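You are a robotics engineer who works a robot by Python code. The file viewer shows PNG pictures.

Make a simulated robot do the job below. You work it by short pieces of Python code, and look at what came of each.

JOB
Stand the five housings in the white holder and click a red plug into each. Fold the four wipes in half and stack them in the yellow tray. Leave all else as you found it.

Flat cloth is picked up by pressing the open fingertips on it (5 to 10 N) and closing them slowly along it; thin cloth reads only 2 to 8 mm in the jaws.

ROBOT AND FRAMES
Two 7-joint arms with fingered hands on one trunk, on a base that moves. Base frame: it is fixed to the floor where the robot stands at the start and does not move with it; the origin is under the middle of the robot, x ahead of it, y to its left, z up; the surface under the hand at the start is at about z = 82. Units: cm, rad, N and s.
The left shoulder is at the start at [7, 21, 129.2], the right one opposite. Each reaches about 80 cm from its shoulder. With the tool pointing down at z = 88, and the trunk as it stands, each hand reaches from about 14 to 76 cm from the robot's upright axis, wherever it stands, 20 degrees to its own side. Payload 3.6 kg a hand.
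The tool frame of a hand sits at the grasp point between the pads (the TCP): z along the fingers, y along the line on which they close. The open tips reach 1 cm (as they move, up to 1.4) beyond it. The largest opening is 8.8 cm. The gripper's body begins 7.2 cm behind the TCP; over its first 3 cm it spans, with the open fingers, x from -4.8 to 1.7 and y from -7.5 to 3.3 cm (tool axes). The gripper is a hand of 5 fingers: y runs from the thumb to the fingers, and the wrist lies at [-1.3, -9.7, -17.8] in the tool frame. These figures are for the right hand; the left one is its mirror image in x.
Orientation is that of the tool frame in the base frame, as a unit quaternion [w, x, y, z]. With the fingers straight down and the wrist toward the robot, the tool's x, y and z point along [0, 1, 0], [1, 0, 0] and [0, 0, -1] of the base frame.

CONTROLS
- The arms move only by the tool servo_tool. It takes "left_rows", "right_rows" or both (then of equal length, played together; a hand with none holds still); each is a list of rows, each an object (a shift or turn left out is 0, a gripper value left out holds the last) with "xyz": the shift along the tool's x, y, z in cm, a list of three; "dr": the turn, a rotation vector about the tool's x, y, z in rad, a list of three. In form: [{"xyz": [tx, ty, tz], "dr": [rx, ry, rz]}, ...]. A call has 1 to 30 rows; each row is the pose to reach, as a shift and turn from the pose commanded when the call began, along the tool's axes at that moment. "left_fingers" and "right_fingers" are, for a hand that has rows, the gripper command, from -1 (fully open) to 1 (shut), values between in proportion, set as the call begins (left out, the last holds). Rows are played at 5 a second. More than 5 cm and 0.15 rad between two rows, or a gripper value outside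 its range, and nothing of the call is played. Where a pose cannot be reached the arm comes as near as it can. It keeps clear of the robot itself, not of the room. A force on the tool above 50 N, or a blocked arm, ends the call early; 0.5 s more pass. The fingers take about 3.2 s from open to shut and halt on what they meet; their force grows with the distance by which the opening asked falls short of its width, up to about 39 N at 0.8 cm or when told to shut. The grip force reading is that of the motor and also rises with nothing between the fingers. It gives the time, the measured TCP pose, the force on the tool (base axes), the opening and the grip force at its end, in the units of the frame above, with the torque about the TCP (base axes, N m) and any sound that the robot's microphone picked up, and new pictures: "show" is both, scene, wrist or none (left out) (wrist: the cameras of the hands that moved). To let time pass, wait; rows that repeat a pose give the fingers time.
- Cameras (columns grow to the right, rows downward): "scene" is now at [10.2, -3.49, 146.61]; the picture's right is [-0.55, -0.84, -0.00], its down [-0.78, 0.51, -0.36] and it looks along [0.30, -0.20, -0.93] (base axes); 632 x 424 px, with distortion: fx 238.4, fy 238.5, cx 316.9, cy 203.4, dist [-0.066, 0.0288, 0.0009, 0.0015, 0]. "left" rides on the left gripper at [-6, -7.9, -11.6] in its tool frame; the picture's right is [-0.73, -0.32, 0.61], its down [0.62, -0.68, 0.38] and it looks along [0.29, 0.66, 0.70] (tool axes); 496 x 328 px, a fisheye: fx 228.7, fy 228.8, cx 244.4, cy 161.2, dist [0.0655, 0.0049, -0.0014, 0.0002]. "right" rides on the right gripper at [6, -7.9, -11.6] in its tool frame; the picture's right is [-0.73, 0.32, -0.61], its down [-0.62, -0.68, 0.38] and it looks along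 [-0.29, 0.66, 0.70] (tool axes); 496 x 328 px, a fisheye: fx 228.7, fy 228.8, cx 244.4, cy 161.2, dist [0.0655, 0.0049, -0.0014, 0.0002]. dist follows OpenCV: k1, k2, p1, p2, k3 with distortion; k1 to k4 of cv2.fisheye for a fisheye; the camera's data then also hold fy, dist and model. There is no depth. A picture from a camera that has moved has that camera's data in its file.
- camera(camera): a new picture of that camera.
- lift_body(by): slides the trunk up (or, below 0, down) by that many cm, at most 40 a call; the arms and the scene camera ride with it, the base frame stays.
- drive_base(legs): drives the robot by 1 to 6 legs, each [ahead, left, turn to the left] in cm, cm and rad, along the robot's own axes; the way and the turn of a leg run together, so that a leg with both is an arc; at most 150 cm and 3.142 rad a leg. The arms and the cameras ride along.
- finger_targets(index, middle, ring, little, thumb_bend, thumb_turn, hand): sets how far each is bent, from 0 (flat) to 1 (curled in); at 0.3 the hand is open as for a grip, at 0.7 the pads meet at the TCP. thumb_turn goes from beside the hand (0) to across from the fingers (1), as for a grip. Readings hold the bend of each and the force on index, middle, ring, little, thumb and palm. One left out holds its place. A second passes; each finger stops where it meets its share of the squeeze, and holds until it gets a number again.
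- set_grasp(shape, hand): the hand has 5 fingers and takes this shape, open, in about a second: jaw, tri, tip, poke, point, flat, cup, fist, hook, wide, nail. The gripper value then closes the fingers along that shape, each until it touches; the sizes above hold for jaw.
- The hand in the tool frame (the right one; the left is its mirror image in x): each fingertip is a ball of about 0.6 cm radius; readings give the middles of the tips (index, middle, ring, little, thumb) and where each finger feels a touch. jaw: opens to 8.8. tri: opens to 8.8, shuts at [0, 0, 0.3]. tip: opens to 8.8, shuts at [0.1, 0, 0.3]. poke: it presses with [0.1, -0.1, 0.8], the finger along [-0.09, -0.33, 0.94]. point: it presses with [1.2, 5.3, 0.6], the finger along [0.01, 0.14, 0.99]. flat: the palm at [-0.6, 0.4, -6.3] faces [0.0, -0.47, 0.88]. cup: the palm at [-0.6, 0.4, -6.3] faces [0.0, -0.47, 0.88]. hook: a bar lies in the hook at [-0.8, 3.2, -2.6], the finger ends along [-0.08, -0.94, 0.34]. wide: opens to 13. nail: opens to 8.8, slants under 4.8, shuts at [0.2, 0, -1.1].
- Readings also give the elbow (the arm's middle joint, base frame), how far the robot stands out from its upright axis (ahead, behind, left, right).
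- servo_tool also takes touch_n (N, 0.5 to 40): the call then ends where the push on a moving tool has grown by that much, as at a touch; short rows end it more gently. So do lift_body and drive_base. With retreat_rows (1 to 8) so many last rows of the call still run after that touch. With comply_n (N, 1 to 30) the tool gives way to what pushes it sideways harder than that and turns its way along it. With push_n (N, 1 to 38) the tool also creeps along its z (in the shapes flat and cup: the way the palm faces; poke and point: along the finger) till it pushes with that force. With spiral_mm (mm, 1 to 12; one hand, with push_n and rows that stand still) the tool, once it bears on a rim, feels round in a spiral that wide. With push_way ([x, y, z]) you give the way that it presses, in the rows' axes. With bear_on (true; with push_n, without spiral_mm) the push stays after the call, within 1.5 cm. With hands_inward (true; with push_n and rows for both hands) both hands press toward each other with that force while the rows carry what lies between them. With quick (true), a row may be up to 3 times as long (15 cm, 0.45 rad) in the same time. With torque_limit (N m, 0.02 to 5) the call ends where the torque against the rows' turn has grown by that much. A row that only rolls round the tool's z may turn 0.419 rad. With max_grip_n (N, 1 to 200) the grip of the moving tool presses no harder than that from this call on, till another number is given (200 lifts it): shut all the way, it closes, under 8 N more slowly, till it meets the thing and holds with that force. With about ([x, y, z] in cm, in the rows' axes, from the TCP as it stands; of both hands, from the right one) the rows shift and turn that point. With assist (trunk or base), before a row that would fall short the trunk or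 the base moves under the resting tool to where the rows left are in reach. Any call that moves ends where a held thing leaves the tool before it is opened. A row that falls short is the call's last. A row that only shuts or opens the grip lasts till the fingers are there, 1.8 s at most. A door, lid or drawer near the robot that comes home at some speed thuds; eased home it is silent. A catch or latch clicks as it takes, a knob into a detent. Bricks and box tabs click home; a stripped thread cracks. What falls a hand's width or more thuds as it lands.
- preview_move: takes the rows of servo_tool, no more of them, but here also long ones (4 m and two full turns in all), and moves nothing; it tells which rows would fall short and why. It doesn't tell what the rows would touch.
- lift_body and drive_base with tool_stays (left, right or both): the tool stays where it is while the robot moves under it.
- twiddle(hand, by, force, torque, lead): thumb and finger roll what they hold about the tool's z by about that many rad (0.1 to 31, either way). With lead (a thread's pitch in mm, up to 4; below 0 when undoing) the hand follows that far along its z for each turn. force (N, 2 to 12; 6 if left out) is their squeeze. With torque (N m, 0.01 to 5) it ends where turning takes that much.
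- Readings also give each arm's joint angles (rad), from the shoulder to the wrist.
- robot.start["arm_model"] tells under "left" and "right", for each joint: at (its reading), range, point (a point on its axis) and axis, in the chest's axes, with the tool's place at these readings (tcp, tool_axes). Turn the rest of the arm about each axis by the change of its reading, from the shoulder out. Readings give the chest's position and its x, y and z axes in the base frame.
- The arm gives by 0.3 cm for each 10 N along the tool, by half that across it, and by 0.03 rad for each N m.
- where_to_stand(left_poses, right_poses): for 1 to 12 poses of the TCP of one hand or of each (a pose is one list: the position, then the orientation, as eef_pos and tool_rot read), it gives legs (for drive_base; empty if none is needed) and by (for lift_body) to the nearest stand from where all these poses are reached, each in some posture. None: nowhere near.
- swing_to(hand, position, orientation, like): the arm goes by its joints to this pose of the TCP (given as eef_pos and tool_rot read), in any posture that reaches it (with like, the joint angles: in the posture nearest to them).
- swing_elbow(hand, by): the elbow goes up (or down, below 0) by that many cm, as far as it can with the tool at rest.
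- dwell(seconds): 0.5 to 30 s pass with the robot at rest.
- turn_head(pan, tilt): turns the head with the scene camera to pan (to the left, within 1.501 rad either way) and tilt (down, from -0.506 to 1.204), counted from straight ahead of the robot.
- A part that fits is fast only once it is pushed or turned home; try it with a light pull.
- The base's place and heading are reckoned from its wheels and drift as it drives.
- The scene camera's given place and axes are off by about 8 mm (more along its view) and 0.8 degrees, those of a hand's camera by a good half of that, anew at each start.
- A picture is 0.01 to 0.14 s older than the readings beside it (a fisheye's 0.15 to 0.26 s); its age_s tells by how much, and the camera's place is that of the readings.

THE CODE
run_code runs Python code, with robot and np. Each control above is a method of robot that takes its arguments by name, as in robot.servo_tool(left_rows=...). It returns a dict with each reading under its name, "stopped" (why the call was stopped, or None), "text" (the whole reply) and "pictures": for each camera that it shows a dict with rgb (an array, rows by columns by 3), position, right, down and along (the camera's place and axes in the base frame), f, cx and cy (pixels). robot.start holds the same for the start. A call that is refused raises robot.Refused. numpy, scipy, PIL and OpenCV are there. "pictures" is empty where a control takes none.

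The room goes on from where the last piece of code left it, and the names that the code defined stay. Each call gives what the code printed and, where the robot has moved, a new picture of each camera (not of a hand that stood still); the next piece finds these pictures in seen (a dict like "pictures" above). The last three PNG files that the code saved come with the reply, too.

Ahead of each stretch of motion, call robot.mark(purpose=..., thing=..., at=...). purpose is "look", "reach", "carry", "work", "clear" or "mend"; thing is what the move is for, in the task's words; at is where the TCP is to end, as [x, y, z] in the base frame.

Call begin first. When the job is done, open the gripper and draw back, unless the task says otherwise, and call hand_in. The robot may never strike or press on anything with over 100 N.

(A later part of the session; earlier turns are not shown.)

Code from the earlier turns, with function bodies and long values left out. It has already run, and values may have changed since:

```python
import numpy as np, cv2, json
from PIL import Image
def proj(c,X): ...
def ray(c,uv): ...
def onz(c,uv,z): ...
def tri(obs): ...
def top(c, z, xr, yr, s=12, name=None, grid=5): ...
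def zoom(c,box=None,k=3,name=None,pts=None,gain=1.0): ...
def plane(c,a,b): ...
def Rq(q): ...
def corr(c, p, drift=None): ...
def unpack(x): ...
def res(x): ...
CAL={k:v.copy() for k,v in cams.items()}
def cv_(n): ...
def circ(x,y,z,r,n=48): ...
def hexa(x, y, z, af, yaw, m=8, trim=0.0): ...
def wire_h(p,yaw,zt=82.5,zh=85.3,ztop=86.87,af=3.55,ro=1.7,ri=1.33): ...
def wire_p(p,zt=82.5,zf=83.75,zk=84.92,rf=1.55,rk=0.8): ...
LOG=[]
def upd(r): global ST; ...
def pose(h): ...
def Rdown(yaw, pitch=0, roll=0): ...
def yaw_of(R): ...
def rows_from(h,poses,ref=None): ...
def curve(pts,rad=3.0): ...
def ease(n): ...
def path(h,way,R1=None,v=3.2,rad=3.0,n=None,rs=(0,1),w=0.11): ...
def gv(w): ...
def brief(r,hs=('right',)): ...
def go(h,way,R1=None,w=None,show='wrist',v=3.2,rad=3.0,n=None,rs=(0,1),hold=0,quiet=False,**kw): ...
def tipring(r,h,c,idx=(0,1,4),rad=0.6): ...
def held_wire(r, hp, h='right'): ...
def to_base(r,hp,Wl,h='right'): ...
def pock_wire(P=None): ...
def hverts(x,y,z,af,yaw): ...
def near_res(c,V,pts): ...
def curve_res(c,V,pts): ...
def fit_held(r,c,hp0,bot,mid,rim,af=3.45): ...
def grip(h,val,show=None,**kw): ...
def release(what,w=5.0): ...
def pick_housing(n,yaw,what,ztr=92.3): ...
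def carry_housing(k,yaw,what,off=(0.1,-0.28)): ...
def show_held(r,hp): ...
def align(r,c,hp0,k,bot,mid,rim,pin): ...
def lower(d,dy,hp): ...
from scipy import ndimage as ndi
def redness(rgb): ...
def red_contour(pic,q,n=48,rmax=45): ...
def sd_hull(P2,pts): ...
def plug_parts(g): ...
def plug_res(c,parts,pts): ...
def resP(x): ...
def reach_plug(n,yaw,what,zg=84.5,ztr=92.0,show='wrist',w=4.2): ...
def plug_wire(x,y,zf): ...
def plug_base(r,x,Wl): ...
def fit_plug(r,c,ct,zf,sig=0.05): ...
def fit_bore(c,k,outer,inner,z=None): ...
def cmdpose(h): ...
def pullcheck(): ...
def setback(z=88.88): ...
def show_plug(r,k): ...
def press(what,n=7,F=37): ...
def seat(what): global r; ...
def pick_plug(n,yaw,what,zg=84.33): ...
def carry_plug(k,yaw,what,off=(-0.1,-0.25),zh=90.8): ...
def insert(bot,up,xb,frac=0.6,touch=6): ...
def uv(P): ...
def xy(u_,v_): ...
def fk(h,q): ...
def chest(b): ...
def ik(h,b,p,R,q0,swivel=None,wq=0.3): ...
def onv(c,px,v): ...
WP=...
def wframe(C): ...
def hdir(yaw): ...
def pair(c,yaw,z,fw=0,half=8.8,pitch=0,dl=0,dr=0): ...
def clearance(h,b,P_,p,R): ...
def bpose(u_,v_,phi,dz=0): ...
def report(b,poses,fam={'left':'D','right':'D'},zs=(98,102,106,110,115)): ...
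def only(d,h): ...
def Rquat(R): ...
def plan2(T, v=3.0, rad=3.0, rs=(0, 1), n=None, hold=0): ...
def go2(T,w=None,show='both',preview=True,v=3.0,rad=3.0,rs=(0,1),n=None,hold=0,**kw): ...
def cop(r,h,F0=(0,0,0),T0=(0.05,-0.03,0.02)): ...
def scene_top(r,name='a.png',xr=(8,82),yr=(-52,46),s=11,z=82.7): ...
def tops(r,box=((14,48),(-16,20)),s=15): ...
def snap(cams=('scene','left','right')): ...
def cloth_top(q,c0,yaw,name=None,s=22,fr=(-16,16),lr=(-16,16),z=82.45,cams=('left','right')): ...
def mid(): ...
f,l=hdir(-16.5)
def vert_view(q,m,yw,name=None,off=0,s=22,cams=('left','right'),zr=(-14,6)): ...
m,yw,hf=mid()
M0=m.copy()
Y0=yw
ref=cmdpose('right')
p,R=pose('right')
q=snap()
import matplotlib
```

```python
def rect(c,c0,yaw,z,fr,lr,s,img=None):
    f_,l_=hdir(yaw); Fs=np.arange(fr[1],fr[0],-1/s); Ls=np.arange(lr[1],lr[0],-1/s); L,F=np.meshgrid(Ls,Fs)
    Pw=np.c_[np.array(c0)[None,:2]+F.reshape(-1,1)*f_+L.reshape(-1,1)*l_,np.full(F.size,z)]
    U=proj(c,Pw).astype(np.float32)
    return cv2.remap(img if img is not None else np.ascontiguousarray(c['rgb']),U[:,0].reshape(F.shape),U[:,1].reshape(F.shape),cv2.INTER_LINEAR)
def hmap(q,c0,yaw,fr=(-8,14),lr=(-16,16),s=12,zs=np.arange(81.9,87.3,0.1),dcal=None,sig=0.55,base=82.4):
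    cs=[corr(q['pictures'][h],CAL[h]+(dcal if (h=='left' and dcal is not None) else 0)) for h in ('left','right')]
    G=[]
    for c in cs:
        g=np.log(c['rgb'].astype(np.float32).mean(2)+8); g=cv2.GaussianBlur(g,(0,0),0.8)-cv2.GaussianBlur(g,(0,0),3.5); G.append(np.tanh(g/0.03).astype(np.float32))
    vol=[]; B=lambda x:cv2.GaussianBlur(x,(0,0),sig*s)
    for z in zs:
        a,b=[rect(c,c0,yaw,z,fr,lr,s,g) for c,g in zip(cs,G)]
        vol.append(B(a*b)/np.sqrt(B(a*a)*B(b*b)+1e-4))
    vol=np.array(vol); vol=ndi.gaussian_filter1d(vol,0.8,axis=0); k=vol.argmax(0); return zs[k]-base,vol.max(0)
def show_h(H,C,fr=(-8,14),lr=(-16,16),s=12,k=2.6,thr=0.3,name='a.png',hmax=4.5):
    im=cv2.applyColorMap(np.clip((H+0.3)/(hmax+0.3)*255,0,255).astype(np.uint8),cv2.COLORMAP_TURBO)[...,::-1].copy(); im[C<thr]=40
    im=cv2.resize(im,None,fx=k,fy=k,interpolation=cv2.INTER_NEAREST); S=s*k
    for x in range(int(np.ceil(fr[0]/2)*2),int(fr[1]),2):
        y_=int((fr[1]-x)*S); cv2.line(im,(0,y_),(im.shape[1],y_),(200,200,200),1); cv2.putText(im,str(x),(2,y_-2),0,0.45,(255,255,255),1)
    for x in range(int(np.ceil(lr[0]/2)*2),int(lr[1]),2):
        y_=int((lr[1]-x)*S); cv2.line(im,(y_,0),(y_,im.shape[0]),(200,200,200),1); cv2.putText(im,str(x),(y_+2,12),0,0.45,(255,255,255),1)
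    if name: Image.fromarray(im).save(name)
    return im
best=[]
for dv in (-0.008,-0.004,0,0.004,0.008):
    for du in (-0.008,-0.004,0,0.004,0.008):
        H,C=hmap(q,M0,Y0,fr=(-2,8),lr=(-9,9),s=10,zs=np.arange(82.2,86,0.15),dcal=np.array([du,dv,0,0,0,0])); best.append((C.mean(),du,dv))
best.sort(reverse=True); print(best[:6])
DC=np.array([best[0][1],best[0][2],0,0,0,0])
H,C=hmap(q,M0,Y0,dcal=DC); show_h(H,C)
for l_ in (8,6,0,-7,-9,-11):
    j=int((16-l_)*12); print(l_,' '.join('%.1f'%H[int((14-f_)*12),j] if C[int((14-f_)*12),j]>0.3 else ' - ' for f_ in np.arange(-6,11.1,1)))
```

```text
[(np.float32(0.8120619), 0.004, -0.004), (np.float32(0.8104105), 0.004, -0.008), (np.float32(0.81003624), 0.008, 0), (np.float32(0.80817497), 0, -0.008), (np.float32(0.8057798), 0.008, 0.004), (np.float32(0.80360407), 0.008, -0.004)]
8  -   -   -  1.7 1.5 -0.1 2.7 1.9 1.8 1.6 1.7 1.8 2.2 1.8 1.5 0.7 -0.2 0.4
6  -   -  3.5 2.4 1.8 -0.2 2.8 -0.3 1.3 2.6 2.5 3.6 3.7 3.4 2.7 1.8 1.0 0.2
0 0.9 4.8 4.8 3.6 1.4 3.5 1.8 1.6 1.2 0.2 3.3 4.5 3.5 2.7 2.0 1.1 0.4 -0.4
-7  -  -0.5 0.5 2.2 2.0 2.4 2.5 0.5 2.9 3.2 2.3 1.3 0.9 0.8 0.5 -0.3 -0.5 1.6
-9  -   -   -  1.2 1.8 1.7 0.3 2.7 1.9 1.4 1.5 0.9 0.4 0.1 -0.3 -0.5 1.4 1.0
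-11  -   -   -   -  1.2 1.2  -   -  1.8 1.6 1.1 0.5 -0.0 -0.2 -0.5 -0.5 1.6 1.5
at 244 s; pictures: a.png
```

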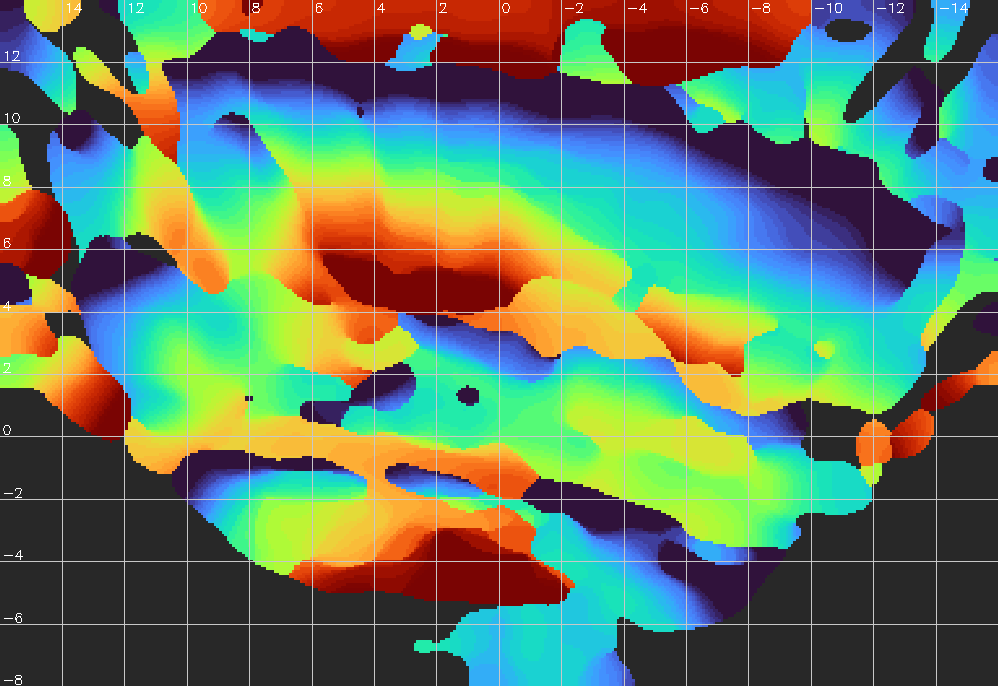

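```python
import inspect, time
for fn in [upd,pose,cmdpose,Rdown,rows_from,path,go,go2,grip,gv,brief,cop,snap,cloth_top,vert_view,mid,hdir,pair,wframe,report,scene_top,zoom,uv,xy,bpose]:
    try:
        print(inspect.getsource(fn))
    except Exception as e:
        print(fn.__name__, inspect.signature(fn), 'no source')
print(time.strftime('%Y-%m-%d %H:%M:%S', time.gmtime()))
q=snap()
from PIL import Image
for k in ['scene','left','right']:
    Image.fromarray(q[k]['rgb']).resize((q[k]['rgb'].shape[1]*2,q[k]['rgb'].shape[0]*2),Image.LANCZOS).save(f'now_{k}.png')
```

```text
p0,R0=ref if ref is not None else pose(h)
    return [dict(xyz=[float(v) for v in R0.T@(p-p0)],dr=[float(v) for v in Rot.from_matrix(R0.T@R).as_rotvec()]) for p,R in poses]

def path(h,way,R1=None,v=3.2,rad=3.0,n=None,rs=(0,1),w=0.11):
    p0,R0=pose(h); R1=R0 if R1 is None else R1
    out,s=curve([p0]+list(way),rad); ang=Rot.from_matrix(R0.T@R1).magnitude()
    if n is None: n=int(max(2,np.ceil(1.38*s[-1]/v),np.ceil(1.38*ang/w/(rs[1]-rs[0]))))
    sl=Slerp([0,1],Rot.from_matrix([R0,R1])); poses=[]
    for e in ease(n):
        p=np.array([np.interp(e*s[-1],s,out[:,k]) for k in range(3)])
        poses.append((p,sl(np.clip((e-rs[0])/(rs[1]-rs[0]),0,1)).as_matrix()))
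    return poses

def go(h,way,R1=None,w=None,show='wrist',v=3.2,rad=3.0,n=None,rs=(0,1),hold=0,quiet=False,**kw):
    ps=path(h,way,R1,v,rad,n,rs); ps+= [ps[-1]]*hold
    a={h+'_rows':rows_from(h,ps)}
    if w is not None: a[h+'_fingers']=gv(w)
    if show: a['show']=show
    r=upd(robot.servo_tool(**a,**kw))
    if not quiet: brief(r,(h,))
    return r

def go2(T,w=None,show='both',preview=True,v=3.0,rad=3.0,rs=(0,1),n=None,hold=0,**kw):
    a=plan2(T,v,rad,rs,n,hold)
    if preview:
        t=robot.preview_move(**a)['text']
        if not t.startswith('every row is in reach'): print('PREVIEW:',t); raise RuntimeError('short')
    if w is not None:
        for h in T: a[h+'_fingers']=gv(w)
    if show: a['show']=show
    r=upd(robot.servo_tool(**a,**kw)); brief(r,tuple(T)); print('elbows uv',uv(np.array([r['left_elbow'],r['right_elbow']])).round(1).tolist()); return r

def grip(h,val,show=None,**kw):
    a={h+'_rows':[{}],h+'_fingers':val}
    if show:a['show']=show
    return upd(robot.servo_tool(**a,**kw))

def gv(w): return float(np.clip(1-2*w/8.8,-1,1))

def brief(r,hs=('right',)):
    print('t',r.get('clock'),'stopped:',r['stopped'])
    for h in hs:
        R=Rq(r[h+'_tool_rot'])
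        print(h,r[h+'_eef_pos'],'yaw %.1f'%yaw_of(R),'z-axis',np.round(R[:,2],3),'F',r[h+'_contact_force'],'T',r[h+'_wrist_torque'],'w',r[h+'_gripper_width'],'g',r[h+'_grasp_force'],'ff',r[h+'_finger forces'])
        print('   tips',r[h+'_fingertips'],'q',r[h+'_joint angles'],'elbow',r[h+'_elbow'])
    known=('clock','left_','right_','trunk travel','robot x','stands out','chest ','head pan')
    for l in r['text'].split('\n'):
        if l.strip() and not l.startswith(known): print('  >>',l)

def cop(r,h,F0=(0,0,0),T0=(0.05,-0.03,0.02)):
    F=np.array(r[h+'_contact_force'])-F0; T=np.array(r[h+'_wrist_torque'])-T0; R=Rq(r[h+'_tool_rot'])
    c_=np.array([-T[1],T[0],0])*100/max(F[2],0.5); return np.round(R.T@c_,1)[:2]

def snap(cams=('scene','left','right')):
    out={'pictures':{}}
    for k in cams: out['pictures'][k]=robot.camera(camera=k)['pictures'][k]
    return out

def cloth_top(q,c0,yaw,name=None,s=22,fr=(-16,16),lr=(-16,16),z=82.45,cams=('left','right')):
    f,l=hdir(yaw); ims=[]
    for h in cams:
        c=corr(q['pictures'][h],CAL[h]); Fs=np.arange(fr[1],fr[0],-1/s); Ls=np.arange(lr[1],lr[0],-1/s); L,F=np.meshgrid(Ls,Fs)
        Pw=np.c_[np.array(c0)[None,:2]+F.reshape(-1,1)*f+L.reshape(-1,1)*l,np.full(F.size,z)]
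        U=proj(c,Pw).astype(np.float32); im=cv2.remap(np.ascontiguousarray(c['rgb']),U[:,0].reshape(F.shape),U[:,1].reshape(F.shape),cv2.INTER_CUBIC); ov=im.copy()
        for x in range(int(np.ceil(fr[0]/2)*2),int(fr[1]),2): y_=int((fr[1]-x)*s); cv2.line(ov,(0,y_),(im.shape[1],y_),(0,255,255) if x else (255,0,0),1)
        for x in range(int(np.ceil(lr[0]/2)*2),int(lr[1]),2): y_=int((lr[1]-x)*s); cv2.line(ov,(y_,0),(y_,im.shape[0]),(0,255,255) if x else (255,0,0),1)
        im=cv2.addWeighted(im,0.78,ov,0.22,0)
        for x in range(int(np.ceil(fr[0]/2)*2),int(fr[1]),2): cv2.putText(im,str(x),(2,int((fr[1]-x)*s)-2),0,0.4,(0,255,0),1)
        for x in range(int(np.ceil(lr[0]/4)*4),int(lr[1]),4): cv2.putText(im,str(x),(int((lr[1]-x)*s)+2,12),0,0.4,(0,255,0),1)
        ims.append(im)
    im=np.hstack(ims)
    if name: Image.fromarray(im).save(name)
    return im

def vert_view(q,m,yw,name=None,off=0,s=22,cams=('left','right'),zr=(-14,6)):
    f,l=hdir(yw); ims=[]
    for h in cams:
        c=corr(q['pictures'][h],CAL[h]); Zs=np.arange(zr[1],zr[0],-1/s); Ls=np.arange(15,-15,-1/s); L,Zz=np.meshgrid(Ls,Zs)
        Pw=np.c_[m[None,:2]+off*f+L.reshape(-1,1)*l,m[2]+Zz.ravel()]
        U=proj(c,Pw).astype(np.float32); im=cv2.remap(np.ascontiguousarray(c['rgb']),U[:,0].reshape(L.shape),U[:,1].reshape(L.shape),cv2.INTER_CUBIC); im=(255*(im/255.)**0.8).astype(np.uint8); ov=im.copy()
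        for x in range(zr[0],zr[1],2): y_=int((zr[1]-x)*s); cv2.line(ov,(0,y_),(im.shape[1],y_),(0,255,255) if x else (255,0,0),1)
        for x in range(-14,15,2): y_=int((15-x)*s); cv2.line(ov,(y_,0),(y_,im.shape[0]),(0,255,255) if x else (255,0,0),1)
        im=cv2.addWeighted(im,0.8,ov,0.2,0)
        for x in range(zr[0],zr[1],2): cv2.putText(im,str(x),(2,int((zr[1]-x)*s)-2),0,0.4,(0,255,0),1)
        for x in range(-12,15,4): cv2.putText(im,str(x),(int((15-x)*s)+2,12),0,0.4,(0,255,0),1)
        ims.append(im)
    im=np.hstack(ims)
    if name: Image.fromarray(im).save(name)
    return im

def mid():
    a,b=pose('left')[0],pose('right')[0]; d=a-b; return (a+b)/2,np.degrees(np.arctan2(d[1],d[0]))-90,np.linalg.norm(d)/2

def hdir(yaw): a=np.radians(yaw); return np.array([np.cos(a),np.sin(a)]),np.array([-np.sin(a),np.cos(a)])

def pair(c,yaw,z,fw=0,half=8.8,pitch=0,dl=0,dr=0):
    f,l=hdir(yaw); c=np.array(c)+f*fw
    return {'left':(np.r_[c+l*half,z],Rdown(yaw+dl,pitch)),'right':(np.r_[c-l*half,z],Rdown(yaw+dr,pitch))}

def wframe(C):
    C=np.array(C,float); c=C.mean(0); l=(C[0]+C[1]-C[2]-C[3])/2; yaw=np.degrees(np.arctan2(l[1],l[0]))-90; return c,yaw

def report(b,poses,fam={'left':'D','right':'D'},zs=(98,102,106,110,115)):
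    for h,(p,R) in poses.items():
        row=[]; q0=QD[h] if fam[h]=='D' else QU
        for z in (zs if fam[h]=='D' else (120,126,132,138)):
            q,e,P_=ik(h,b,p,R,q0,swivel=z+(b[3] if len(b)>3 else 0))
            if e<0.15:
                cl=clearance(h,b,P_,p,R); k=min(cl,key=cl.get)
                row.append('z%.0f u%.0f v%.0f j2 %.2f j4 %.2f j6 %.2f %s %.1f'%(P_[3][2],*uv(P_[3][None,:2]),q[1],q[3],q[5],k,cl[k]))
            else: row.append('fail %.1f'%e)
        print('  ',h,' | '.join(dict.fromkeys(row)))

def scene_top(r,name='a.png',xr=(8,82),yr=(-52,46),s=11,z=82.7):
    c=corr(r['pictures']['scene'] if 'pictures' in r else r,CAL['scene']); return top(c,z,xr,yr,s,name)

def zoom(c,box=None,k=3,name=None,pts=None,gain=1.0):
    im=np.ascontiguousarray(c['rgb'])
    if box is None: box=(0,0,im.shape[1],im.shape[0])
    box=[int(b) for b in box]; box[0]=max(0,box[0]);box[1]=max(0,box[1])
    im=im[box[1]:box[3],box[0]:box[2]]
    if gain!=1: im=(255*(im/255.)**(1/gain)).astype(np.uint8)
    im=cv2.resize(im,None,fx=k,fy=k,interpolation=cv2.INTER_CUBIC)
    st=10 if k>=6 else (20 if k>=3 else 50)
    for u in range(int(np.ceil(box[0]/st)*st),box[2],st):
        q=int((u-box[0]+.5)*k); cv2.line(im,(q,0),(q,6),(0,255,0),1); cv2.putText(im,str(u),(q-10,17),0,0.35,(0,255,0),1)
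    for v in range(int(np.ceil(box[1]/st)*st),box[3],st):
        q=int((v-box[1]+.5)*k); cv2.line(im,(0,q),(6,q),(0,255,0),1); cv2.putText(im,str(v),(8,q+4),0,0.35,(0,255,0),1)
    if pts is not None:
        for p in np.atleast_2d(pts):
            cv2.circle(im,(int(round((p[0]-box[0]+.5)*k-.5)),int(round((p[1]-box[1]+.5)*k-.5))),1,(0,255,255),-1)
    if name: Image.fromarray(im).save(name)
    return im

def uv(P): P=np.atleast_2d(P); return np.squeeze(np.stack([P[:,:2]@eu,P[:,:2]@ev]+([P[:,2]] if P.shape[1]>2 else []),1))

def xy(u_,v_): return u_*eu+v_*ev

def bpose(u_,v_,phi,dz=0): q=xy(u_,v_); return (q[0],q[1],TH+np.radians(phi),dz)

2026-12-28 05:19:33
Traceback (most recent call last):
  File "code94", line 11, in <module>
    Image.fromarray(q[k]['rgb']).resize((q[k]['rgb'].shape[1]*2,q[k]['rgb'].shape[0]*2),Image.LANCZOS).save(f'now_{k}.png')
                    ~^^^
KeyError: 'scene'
at 244 s; pictures: none, as the robot has not moved
```

```python
for k in ['scene','left','right']:
    a=q['pictures'][k]['rgb']
    Image.fromarray(a).resize((a.shape[1]*2,a.shape[0]*2),Image.LANCZOS).save(f'now_{k}.png')
print(WP)
print(robot.start['text'][:3000])
```

```text
{'white': [(22.5, 18.3), (46.3, 11), (39.3, -12.7), (15.2, -5.3)], 'blue': [(28, 43.9), (52.2, 38.1), (46.6, 14), (22.3, 19.7)], 'pink': [(48.3, 11.2), (72.7, 5.4), (67, -18.6), (42.8, -12.8)], 'orange': [(55.5, 37.7), (79.5, 30.7), (72.8, 6.8), (48.6, 13.8)]}
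clock: 0.0
left_eef_pos: [56.04, -9.6, 114.12]
left_tool_rot: [-0.001, 0.708, 0.707, 0.0]
left_contact_force: [0.0, 0.0, 0.0]
left_wrist_torque: [0.0, 0.0, 0.0]
left_gripper_width: 8.77
left_grasp_force: 0.0
left_shape: jaw
left_bend: [0.3, 0.3, 0.3, 0.3, 0.3, 0.97]
left_finger forces: [0.0, 0.1, 0.1, 0.0, 0.1, 0.1]
left_fingertips: [[-0.51, 4.85, 0.17], [0.97, 5.01, 0.35], [2.29, 4.94, 0.06], [3.67, 4.8, -1.61], [-0.01, -4.9, 0.06]]
left_joint angles: [1.922, 0.007, -1.922, 1.433, -1.834, 1.194, -1.613]
left_elbow: [36.2, 18.5, 138.8]
right_eef_pos: [28.33, -42.25, 101.83]
right_tool_rot: [-0.001, 0.707, 0.707, 0.0]
right_contact_force: [0.0, 0.0, 0.0]
right_wrist_torque: [0.0, 0.0, 0.0]
right_gripper_width: 8.77
right_grasp_force: 0.0
right_shape: jaw
right_bend: [0.3, 0.3, 0.3, 0.3, 0.3, 0.97]
right_finger forces: [0.0, 0.0, 0.0, 0.0, 0.0, 0.1]
right_fingertips: [[0.49, 4.83, 0.19], [-0.94, 4.99, 0.36], [-2.37, 4.97, -0.06], [-3.64, 4.75, -1.62], [0.05, -5.03, 0.13]]
right_joint angles: [-0.789, 0.576, 0.923, 2.412, 1.052, -1.293, -0.042]
right_elbow: [-9.1, -39.7, 110.7]
trunk travel left (down, up): [-82.7, 11.3]
robot x, y, heading: [-0.42, -0.06, -0.001]
stands out: [62.0, 27.0, 27.0, 49.0]
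chest position: [0.22, -0.21, 129.15]
chest axes: [[1.0, 0.0, -0.0017], [0.0, 1.0, 0.0016], [0.0017, -0.0016, 1.0]]
head pan, tilt: [-0.583, 1.206]
at 244 s; pictures: now_scene.png, now_left.png, now_right.png
```

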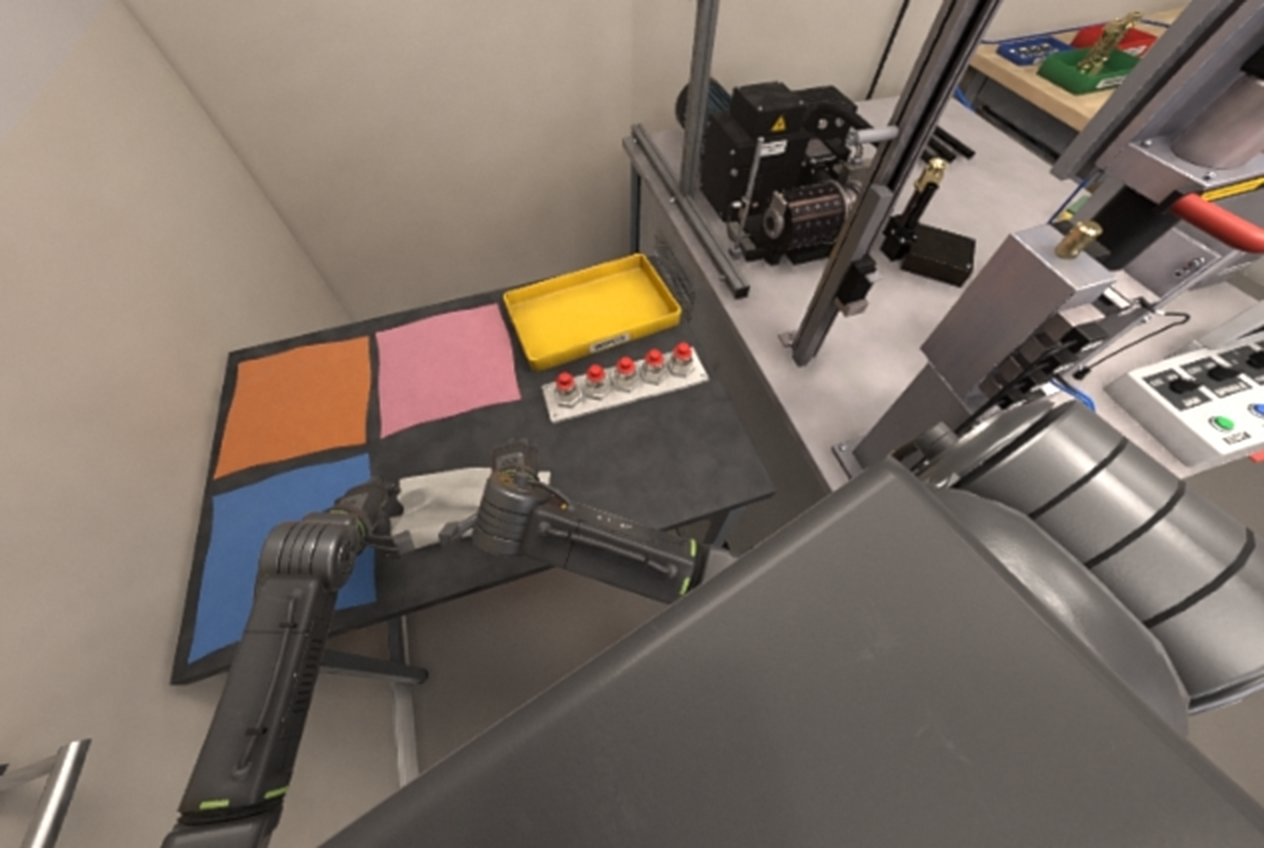

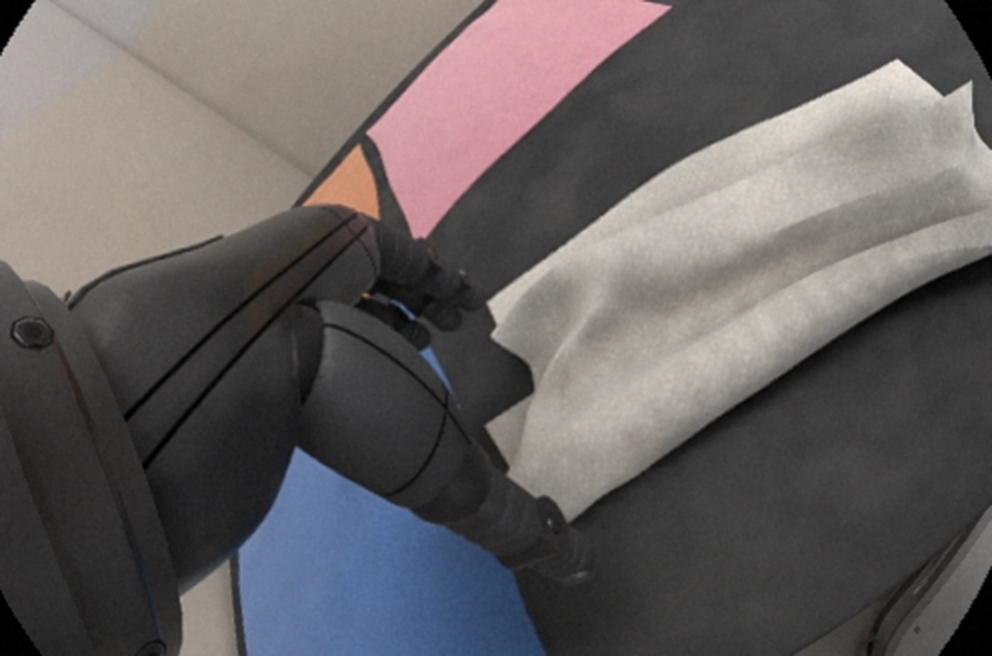

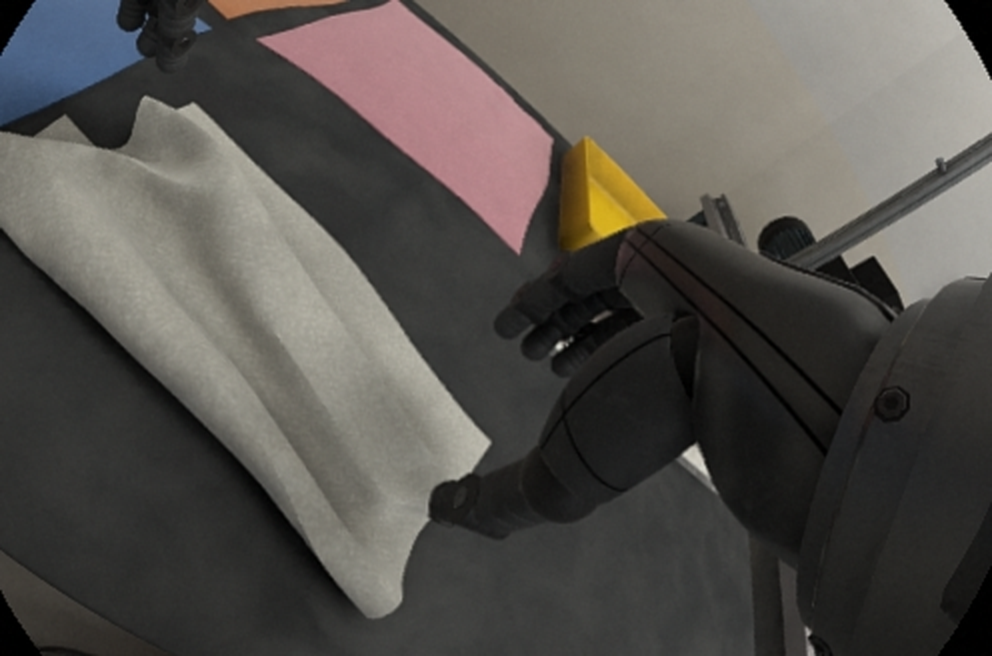

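```python
print(len(LOG), type(LOG[-1]))
for i,r in enumerate(LOG):
    try:
        if r.get('clock',0)>165:
            print(i,r['clock'],'|',str(r['stopped'])[:40],'|L',r['left_eef_pos'],'w',r['left_gripper_width'],'g',r['left_grasp_force'],'F',r['left_contact_force'],'|R',r['right_eef_pos'],'w',r['right_gripper_width'],'g',r['right_grasp_force'],'F',r['right_contact_force'],'p %.0f %.0f'%(np.degrees(np.arcsin(-Rq(r['left_tool_rot'])[2,1]*-1)),np.degrees(np.arcsin(Rq(r['right_tool_rot'])[2,1]))),list(r['pictures']))
    except Exception as e: print(i,e)
```

```text
111 <class 'dict'>
72 166.0 | None |L [36.88, -9.65, 114.15] w 8.77 g 0.0 F [-0.9, -0.7, 0.4] |R [34.77, -35.47, 89.32] w 0.74 g 16.2 F [-0.2, -0.6, -3.3] p -0 2 ['right']
73 166.7 | None |L [36.86, -9.66, 114.13] w 8.77 g 0.1 F [-0.8, -0.7, 0.3] |R [34.78, -35.49, 88.93] w 0.74 g 15.8 F [-1.1, -0.5, -1.8] p -0 2 []
74 168.5 | None |L [36.87, -9.65, 114.11] w 8.77 g 0.1 F [-0.6, -0.6, 0.5] |R [34.8, -35.47, 88.95] w 3.37 g 0.2 F [-0.2, -0.4, -0.5] p -0 2 []
75 169.6 | None |L [36.86, -9.68, 114.11] w 8.77 g 0.1 F [-1.1, -0.2, 0.3] |R [34.79, -35.49, 88.94] w 3.37 g 0.0 F [-0.1, -0.5, -0.7] p -0 2 []
76 172.2 | None |L [36.87, -9.64, 114.1] w 8.77 g 0.1 F [-0.9, -0.2, 0.1] |R [26.69, -40.75, 84.31] w 3.56 g 0.1 F [-0.4, -0.6, -0.5] p -0 -0 []
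77 174.2 | None |L [36.86, -9.65, 114.1] w 8.77 g 0.0 F [-0.8, -0.3, 0.3] |R [26.67, -40.78, 84.34] w 0.82 g 11.6 F [-0.3, -0.3, 0.0] p -0 -0 []
78 174.7 | None |L [36.86, -9.64, 114.1] w 8.77 g 0.1 F [-1.0, -0.2, 0.2] |R [26.68, -40.8, 84.35] w 0.89 g 11.3 F [-0.4, -0.4, -0.1] p -0 -0 []
79 176.9 | None |L [36.88, -9.64, 114.1] w 8.77 g 0.0 F [-0.9, -0.2, 0.2] |R [33.54, -40.9, 90.83] w 0.8 g 10.9 F [-0.6, -0.2, -0.4] p -0 -0 ['right']
80 178.7 | stopped in row 6 (right hand): the force |L [36.86, -9.66, 114.09] w 8.77 g 0.1 F [-0.6, -0.3, 0.3] |R [33.55, -40.62, 89.79] w 0.89 g 16.2 F [-1.0, 0.1, 1.0] p -0 2 ['right']
81 180.6 | stopped in row 7 (right hand): the force |L [36.87, -9.67, 114.1] w 8.77 g 0.0 F [-0.9, -0.4, 0.0] |R [33.47, -40.8, 89.47] w 0.84 g 16.9 F [-0.5, 0.2, -2.6] p -0 2 ['right']
82 182.6 | None |L [36.58, -9.31, 114.24] w 8.77 g 0.0 F [-0.7, -0.4, 0.2] |R [33.52, -40.65, 88.68] w 1.04 g 4.7 F [-0.2, 1.7, 35.1] p 0 2 ['right']
83 184.3 | None |L [36.89, -9.67, 114.14] w 8.77 g 0.1 F [-0.7, -0.7, 0.2] |R [33.49, -40.76, 89.29] w 0.81 g 15.8 F [-0.3, -0.1, -3.5] p -0 2 ['right']
84 185.4 | None |L [36.88, -9.66, 114.12] w 8.77 g 0.0 F [-0.8, -0.6, 0.0] |R [33.51, -40.74, 88.83] w 0.79 g 16.4 F [0.0, -0.1, -1.7] p -0 2 []
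85 187.1 | None |L [36.86, -9.65, 114.11] w 8.77 g 0.1 F [-0.5, -0.5, 0.0] |R [33.5, -40.74, 88.9] w 3.54 g 0.1 F [-0.3, -0.1, -0.1] p -0 2 []
86 188.7 | None |L [36.86, -9.67, 114.1] w 8.77 g 0.0 F [-0.6, -0.3, 0.2] |R [34.98, -35.96, 97.0] w 5.94 g 0.0 F [0.1, -0.6, -0.9] p -0 12 ['right']
87 190.1 | None |L [36.9, -9.67, 120.04] w 8.77 g 0.2 F [-0.6, -0.1, -0.4] |R [35.02, -35.98, 102.99] w 5.94 g 0.0 F [0.2, -0.2, -0.8] p -0 12 []
88 193.9 | None |L [33.42, 11.41, 90.99] w 8.78 g 0.1 F [-0.6, -0.1, 0.6] |R [34.98, -35.95, 103.03] w 5.94 g 0.0 F [-0.2, -0.4, -1.0] p 0 12 []
89 194.8 | None |L [33.45, 11.39, 91.01] w 8.78 g 0.0 F [-0.5, -0.2, 0.5] |R [34.99, -35.95, 103.03] w 8.8 g 0.0 F [0.0, -0.1, -0.8] p 0 12 []
90 199.1 | None |L [33.44, 11.63, 84.63] w 4.94 g 0.0 F [-0.5, 0.0, 0.5] |R [28.39, -5.81, 84.57] w 4.98 g 0.1 F [-0.2, -0.2, -0.1] p 0 0 ['scene', 'right', 'left']
91 200.5 | None |L [33.42, 11.62, 83.4] w 4.94 g 0.0 F [-0.6, -0.4, 0.3] |R [28.39, -5.78, 83.32] w 4.98 g 0.1 F [-0.3, -0.3, -0.5] p 1 2 []
92 202.1 | None |L [33.56, 11.54, 83.09] w 5.22 g 5.0 F [-0.3, -0.2, 8.1] |R [28.46, -5.79, 83.06] w 4.91 g 0.1 F [-0.5, -0.1, 5.7] p 1 1 []
93 203.0 | stopped in row 3 (left hand): the held t |L [33.43, 11.58, 83.03] w 4.99 g 0.2 F [-2.2, 0.3, 1.9] |R [28.51, -5.8, 83.08] w 5.19 g 0.1 F [-0.4, -0.9, 1.1] p 0 0 []
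94 204.5 | None |L [33.34, 11.58, 83.02] w 4.92 g 0.1 F [-4.1, -0.4, 7.7] |R [28.53, -5.75, 83.08] w 5.19 g 0.0 F [0.4, 0.7, 9.6] p 0 1 []
95 207.3 | stopped in row 1 (right hand): the held  |L [33.58, 11.57, 83.1] w 1.3 g 25.4 F [-0.6, -0.3, 0.1] |R [28.73, -5.82, 82.93] w 0.0 g 0.0 F [-0.7, -1.2, 3.5] p 0 1 ['scene', 'right', 'left']
96 209.8 | None |L [33.59, 11.4, 85.02] w 0.0 g 3.4 F [-1.0, -0.8, -0.3] |R [28.68, -5.83, 84.81] w 0.0 g 3.3 F [-0.3, 0.0, -0.8] p 0 1 ['scene', 'right', 'left']
97 212.3 | None |L [33.55, 11.44, 85.04] w 8.25 g 0.0 F [-0.7, -0.9, -0.1] |R [28.68, -5.82, 84.8] w 8.15 g 0.1 F [-0.4, 0.0, -0.9] p 0 1 []
98 213.4 | None |L [33.54, 11.44, 83.52] w 8.25 g 0.1 F [-0.8, -0.1, -0.3] |R [28.7, -5.81, 83.51] w 8.15 g 0.1 F [-0.2, -0.1, -0.3] p 0 1 []
99 215.5 | None |L [33.58, 11.41, 82.97] w 8.28 g 0.3 F [-2.6, 1.1, 9.3] |R [28.62, -5.76, 82.89] w 8.04 g 0.1 F [-1.8, -0.2, 6.8] p 1 1 ['right', 'left']
100 218.1 | stopped in row 3 (right hand): the held  |L [33.93, 11.29, 83.0] w 3.01 g 5.2 F [-0.3, -0.4, 1.3] |R [28.97, -5.8, 82.98] w 6.88 g 0.0 F [-0.1, -0.2, -0.4] p 1 1 ['right', 'left']
101 220.5 | None |L [33.77, 11.33, 83.01] w 6.54 g 0.1 F [-2.7, -0.5, 6.6] |R [28.83, -5.78, 83.02] w 6.34 g 0.0 F [-2.0, 0.1, 5.2] p 1 1 []
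102 225.7 | None |L [33.88, 11.17, 83.05] w 0.1 g 25.0 F [0.9, -2.7, 5.7] |R [29.03, -5.91, 83.29] w 0.0 g 24.8 F [2.5, -2.4, 7.2] p 1 1 []
103 228.0 | None |L [33.94, 11.34, 94.08] w 0.0 g 25.3 F [-1.2, -1.6, -0.8] |R [29.0, -6.03, 94.02] w 0.0 g 25.1 F [0.1, 1.1, -1.1] p 12 12 []
104 231.8 | None |L [33.44, 11.43, 83.61] w 0.0 g 25.7 F [-1.8, -2.0, 1.4] |R [28.51, -5.9, 83.68] w 0.0 g 25.4 F [0.3, 2.2, 2.3] p 1 1 []
105 233.7 | None |L [42.16, 8.94, 95.74] w 0.0 g 24.7 F [-1.1, -0.5, -0.6] |R [37.19, -8.4, 95.74] w 0.0 g 24.5 F [-0.4, 0.9, -0.8] p 14 14 []
106 238.2 | None |L [28.94, 12.78, 83.78] w 0.01 g 25.2 F [-0.1, -0.7, 3.7] |R [23.93, -4.47, 83.77] w 0.0 g 25.1 F [0.4, 0.1, 2.2] p 3 3 []
107 239.6 | None |L [28.81, 12.63, 84.15] w 5.33 g 0.0 F [-2.8, -3.7, -0.1] |R [23.96, -4.41, 83.81] w 0.0 g 25.5 F [1.1, 2.5, 2.3] p 3 3 []
108 241.5 | None |L [29.46, 12.65, 88.17] w 8.54 g 0.0 F [-1.0, 0.0, -0.6] |R [23.94, -4.48, 83.77] w 0.0 g 25.5 F [-0.5, -0.4, 1.9] p -0 3 []
109 242.6 | None |L [29.47, 12.64, 88.13] w 8.54 g 0.1 F [-1.0, 0.2, -0.6] |R [22.82, -4.11, 84.48] w 3.38 g 0.1 F [-0.2, -0.2, -0.6] p -0 3 []
110 244.3 | None |L [29.46, 12.63, 88.14] w 8.54 g 0.1 F [-0.7, 0.1, -0.5] |R [25.18, -4.83, 89.48] w 6.03 g 0.1 F [-0.5, -0.2, -1.1] p -0 6 []
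at 244 s; pictures: none, as the robot has not moved
```

```python
def sim2d(X0,hands,T,Lg=1.6,mu=0.6,muc=0.6,muf=1.0,dt=2e-4,walls=None,snaps=None,floor=None):
    # X0: (B,N,2); hands: list of functions t->(p(2),pitch rad,opening); contact by capsules
    X=X0.copy(); B,N,_=X.shape; ds=25/(N-1); V=np.zeros_like(X); m=ds; Bk=981*Lg**3; EA=2.0e6; kc=1.5e6; th=0.1
    out=[]; ns=int(T/dt); ii,jj=np.meshgrid(np.arange(N),np.arange(N-1),indexing='ij'); far=(np.abs(ii-jj-0.5)>2.4)
    snaps=[int(s/dt) for s in snaps]
    def caps(t):
        C=[]
        for h in hands:
            p,a,w=h(t); c,s=np.cos(a),np.sin(a); Y=np.array([c,s]); Z=np.array([s,-c]); k=w/8.8
            tf=p+Y*(0.62+w/2)+Z*0.3; tt=p-Y*(0.62+w/2)+Z*0.3
            af=np.radians(25-35*k); at=np.radians(40-35*k)
            C.append([[tf,tf+5*(Y*np.sin(af)-Z*np.cos(af))],[tt,tt+5*(-Y*np.sin(at)-Z*np.cos(at))]])
        return np.array(C)
    for it in range(ns+1):
        if it%25==0:
            C0=caps(it*dt); C1=caps((it+25)*dt); CV=(C1-C0)/(25*dt)
            M=(X[:,1:]+X[:,:-1])/2; D=((X[:,:,None]-M[:,None])**2).sum(-1); bb,pi,pj=np.nonzero((D<0.75**2)&far)
        C=C0+CV*(it%25)*dt
        if it in snaps: out.append((X.copy(),C.copy(),it*dt))
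        E=X[:,1:]-X[:,:-1]; L=np.sqrt((E*E).sum(-1,keepdims=True)); Tn=E/L
        Fs=(EA*(L-ds)/ds+150*((V[:,1:]-V[:,:-1])*Tn).sum(-1,keepdims=True))*Tn
        ang=np.arctan2(Tn[:,:-1,0]*Tn[:,1:,1]-Tn[:,:-1,1]*Tn[:,1:,0],(Tn[:,:-1]*Tn[:,1:]).sum(-1)); Mo=np.zeros((B,N)); Mo[:,1:-1]=Bk*ang/ds
        Nn=np.stack([-Tn[...,1],Tn[...,0]],-1); Fs=Fs-((Mo[:,1:]-Mo[:,:-1])[...,None]/L)*Nn
        F=np.zeros_like(X); F[:,:-1]+=Fs; F[:,1:]-=Fs; F[...,1]-=981*m; F-=12*m*V
        def fric(Nf,vt,mu_): return -np.sign(vt)*np.minimum(mu_*Nf,0.3*m*np.abs(vt)/dt)
        fl=0 if floor is None else floor(X[...,0])
        pen=np.maximum(th+fl-X[...,1],0); Nf=np.maximum(kc*pen-300*V[...,1]*(pen>0),0); F[...,1]+=Nf; F[...,0]+=fric(Nf,V[...,0],mu)
        if walls is not None:
            lo=X[...,1]<3.5; F[...,0]+=kc*lo*(np.clip(walls[0]-X[...,0],0,0.05)*(X[...,0]>walls[0]-.5)-np.clip(X[...,0]-walls[1],0,0.05)*(X[...,0]<walls[1]+.5))
        for k in range(2):
            a=C[:,k,0][:,None]; e=(C[:,k,1]-C[:,k,0])[:,None]; s=np.clip(((X-a)*e).sum(-1,keepdims=True)/25,0,1); d=X-a-s*e; r=np.sqrt((d*d).sum(-1))+1e-9; n=d/r[...,None]
            pen=np.maximum(0.6+th-r,0); vr=V-CV[:,k,0][:,None]; Nf=np.maximum(kc*pen-300*(vr*n).sum(-1)*(pen>0),0); tg=np.stack([-n[...,1],n[...,0]],-1)
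            F+=Nf[...,None]*n+fric(Nf,(vr*tg).sum(-1),muf)[...,None]*tg
        if len(bb):
            a=X[bb,pj]; e=E[bb,pj]; s=np.clip(((X[bb,pi]-a)*e).sum(-1)/(L[bb,pj,0]**2),0,1)[:,None]; d=X[bb,pi]-a-s*e; r=np.sqrt((d*d).sum(-1))+1e-9; n=d/r[:,None]
            pen=np.maximum(2*th-r,0); vr=V[bb,pi]-(1-s)*V[bb,pj]-s*V[bb,pj+1]; Nf=np.maximum(0.5*kc*pen-60*(vr*n).sum(-1)*(pen>0),0); tg=np.stack([-n[:,1],n[:,0]],-1)
            vt=(vr*tg).sum(-1); f_=Nf[:,None]*n+(-np.sign(vt)*np.minimum(muc*Nf,0.08*m*np.abs(vt)/dt))[:,None]*tg
            idx=np.r_[bb*N+pi,bb*N+pj,bb*N+pj+1]; ff=np.r_[f_,-(1-s)*f_,-s*f_]
            for c in range(2): F[...,c]+=np.bincount(idx,ff[:,c],B*N).reshape(B,N)
        V+=F*(dt/m); X+=V*dt
    return out
def hairpin(p,sa,G,N=51):
    # apex at material sa from the near (thumb side) edge, gather G, hand level at p
    s=np.linspace(0,25,N)-sa; a=np.abs(s); X=np.zeros((N,2)); r=min(0.45,G/8)
    top=G/2-r*np.pi/2; ph=np.minimum(a/r,np.pi/2); d=np.maximum(a-r*np.pi/2,0)
    X[:,0]=np.sign(s)*np.where(d>0,0.1+(r-0.1)*np.clip(1-d/max(top-0.3,0.3),0,1),r*np.sin(ph)); X[:,1]=top+r*np.cos(ph)-d-0.3
    return X+p
def keyf(K):
    K=np.array(K,float); return lambda t:(np.array([np.interp(t,K[:,0],K[:,1]),np.interp(t,K[:,0],K[:,2])]),np.radians(np.interp(t,K[:,0],K[:,3])),np.interp(t,K[:,0],K[:,4]))
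def draw2d(out,name,s=9,xr=(-11,11),zr=20):
    B=out[0][0].shape[0]; W=int((xr[1]-xr[0])*s); H=int(zr*s); im=np.full((H*B,W*len(out),3),255,np.uint8)
    for k,(X,C,t) in enumerate(out):
        for b in range(B):
            sub=np.full((H,W,3),255,np.uint8); P=lambda p:np.stack([(p[...,0]-xr[0])*s,H-4-p[...,1]*s],-1).astype(np.int32)
            for x in range(-10,11,2): cv2.line(sub,tuple(map(int,P(np.array([x,0.])))),tuple(map(int,P(np.array([x,zr])))),(200,200,255) if x==0 else (235,235,235),1)
            for c in C[b]: cv2.line(sub,tuple(map(int,P(c[0]))),tuple(map(int,P(c[1]))),(150,150,150),int(1.2*s))
            cv2.polylines(sub,[P(np.clip(np.nan_to_num(X[b]),-99,99))],False,(200,0,0),1,cv2.LINE_AA); cv2.rectangle(sub,(0,0),(W-1,H-1),(0,0,0),1); cv2.putText(sub,'%d t%.1f'%(b,t),(3,12),0,0.35,(0,0,0),1)
            im[b*H:(b+1)*H,k*W:(k+1)*W]=sub
    Image.fromarray(im).save(name)
t0=time.time()
Ks=[];X0=[]
for G,xe,he,pe in [(9,-1.5,1.3,0),(9,-1.5,1.3,20),(9,-1.0,3,20),(5,-3.5,1.3,0),(5,-3.5,2.5,20)]:
    h0=12.5-G/2+0.8
    Ks.append([[0,6,h0,0,0.1],[0.2,6,h0,0,0.1],[0.4,5,h0-0.8,pe/2,0.1],[1.2,xe,he,pe,0.1],[1.3,xe,he,pe,0.1],[1.8,xe-1,he+0.6,pe,6],[2.2,xe-2,he+6,pe,7]]); X0.append(hairpin(np.array([6,h0]),12.5,G))
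o=sim2d(np.array(X0),[keyf(k) for k in Ks],2.5,snaps=[0.2,0.8,1.3,1.55,1.8,2.45]); draw2d(o,'a.png',zr=14); print(time.time()-t0)
```

```text
4.251781940460205
at 244 s; pictures: a.png
```

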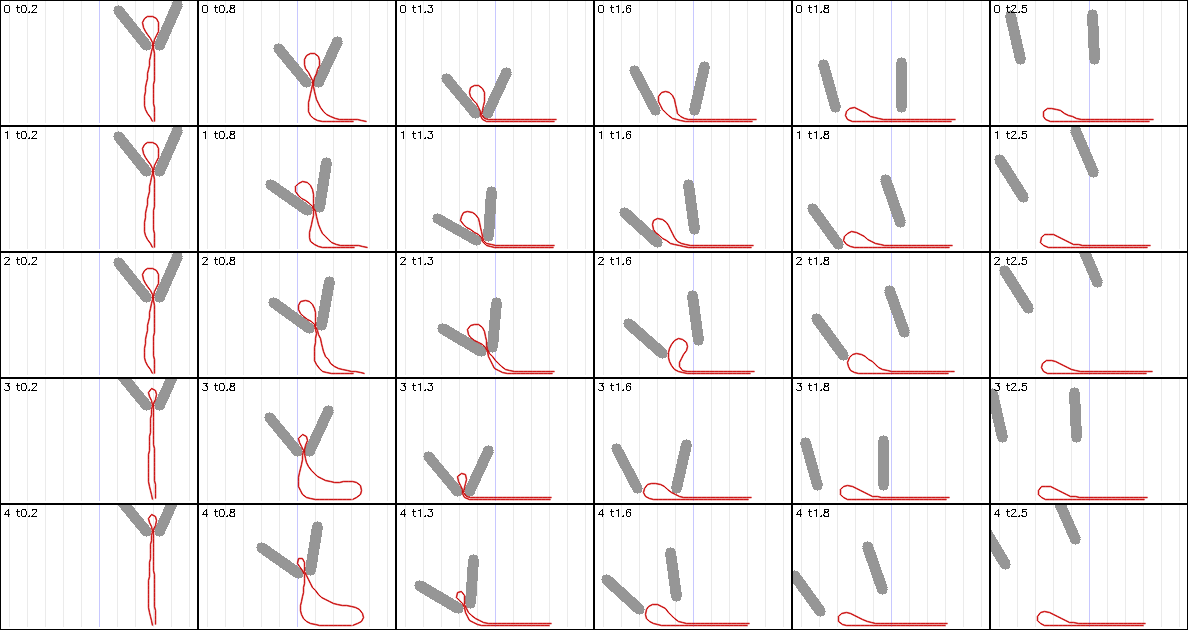

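```python
Ks=[];X0=[]
sa=19;G=4;h0=sa-G/2+0.8
for xb,hb,xf,hf,xe in [(-5,8,5.5,5,1.5),(-4,9,4,5,1.0),(-5,7,2,5,0.5),(-3,9.5,6,5.5,1.5),(-5,8,1,3.5,0)]:
    Ks.append([[0,6.5,h0,0,0.1],[0.2,6.5,h0,0,0.1],[0.5,4,h0-1.2,0,0.1],[1.3,xb,hb,0,0.1],[1.4,xb,hb,0,0.1],[2.0,xf,hf,0,0.1],[2.1,xf,hf,0,0.1],[2.5,xe,1.3,0,0.1],[3.0,xe-1,1.3,0,7],[3.3,xe-1,7,0,7]]); X0.append(hairpin(np.array([6.5,h0]),sa,G))
o=sim2d(np.array(X0),[keyf(k) for k in Ks],3.6,Lg=2.0,snaps=[0.9,1.4,1.75,2.1,2.5,3.0,3.55]); draw2d(o,'a.png',zr=16,s=9,xr=(-10,10))
```

```text
at 244 s; pictures: a.png
```

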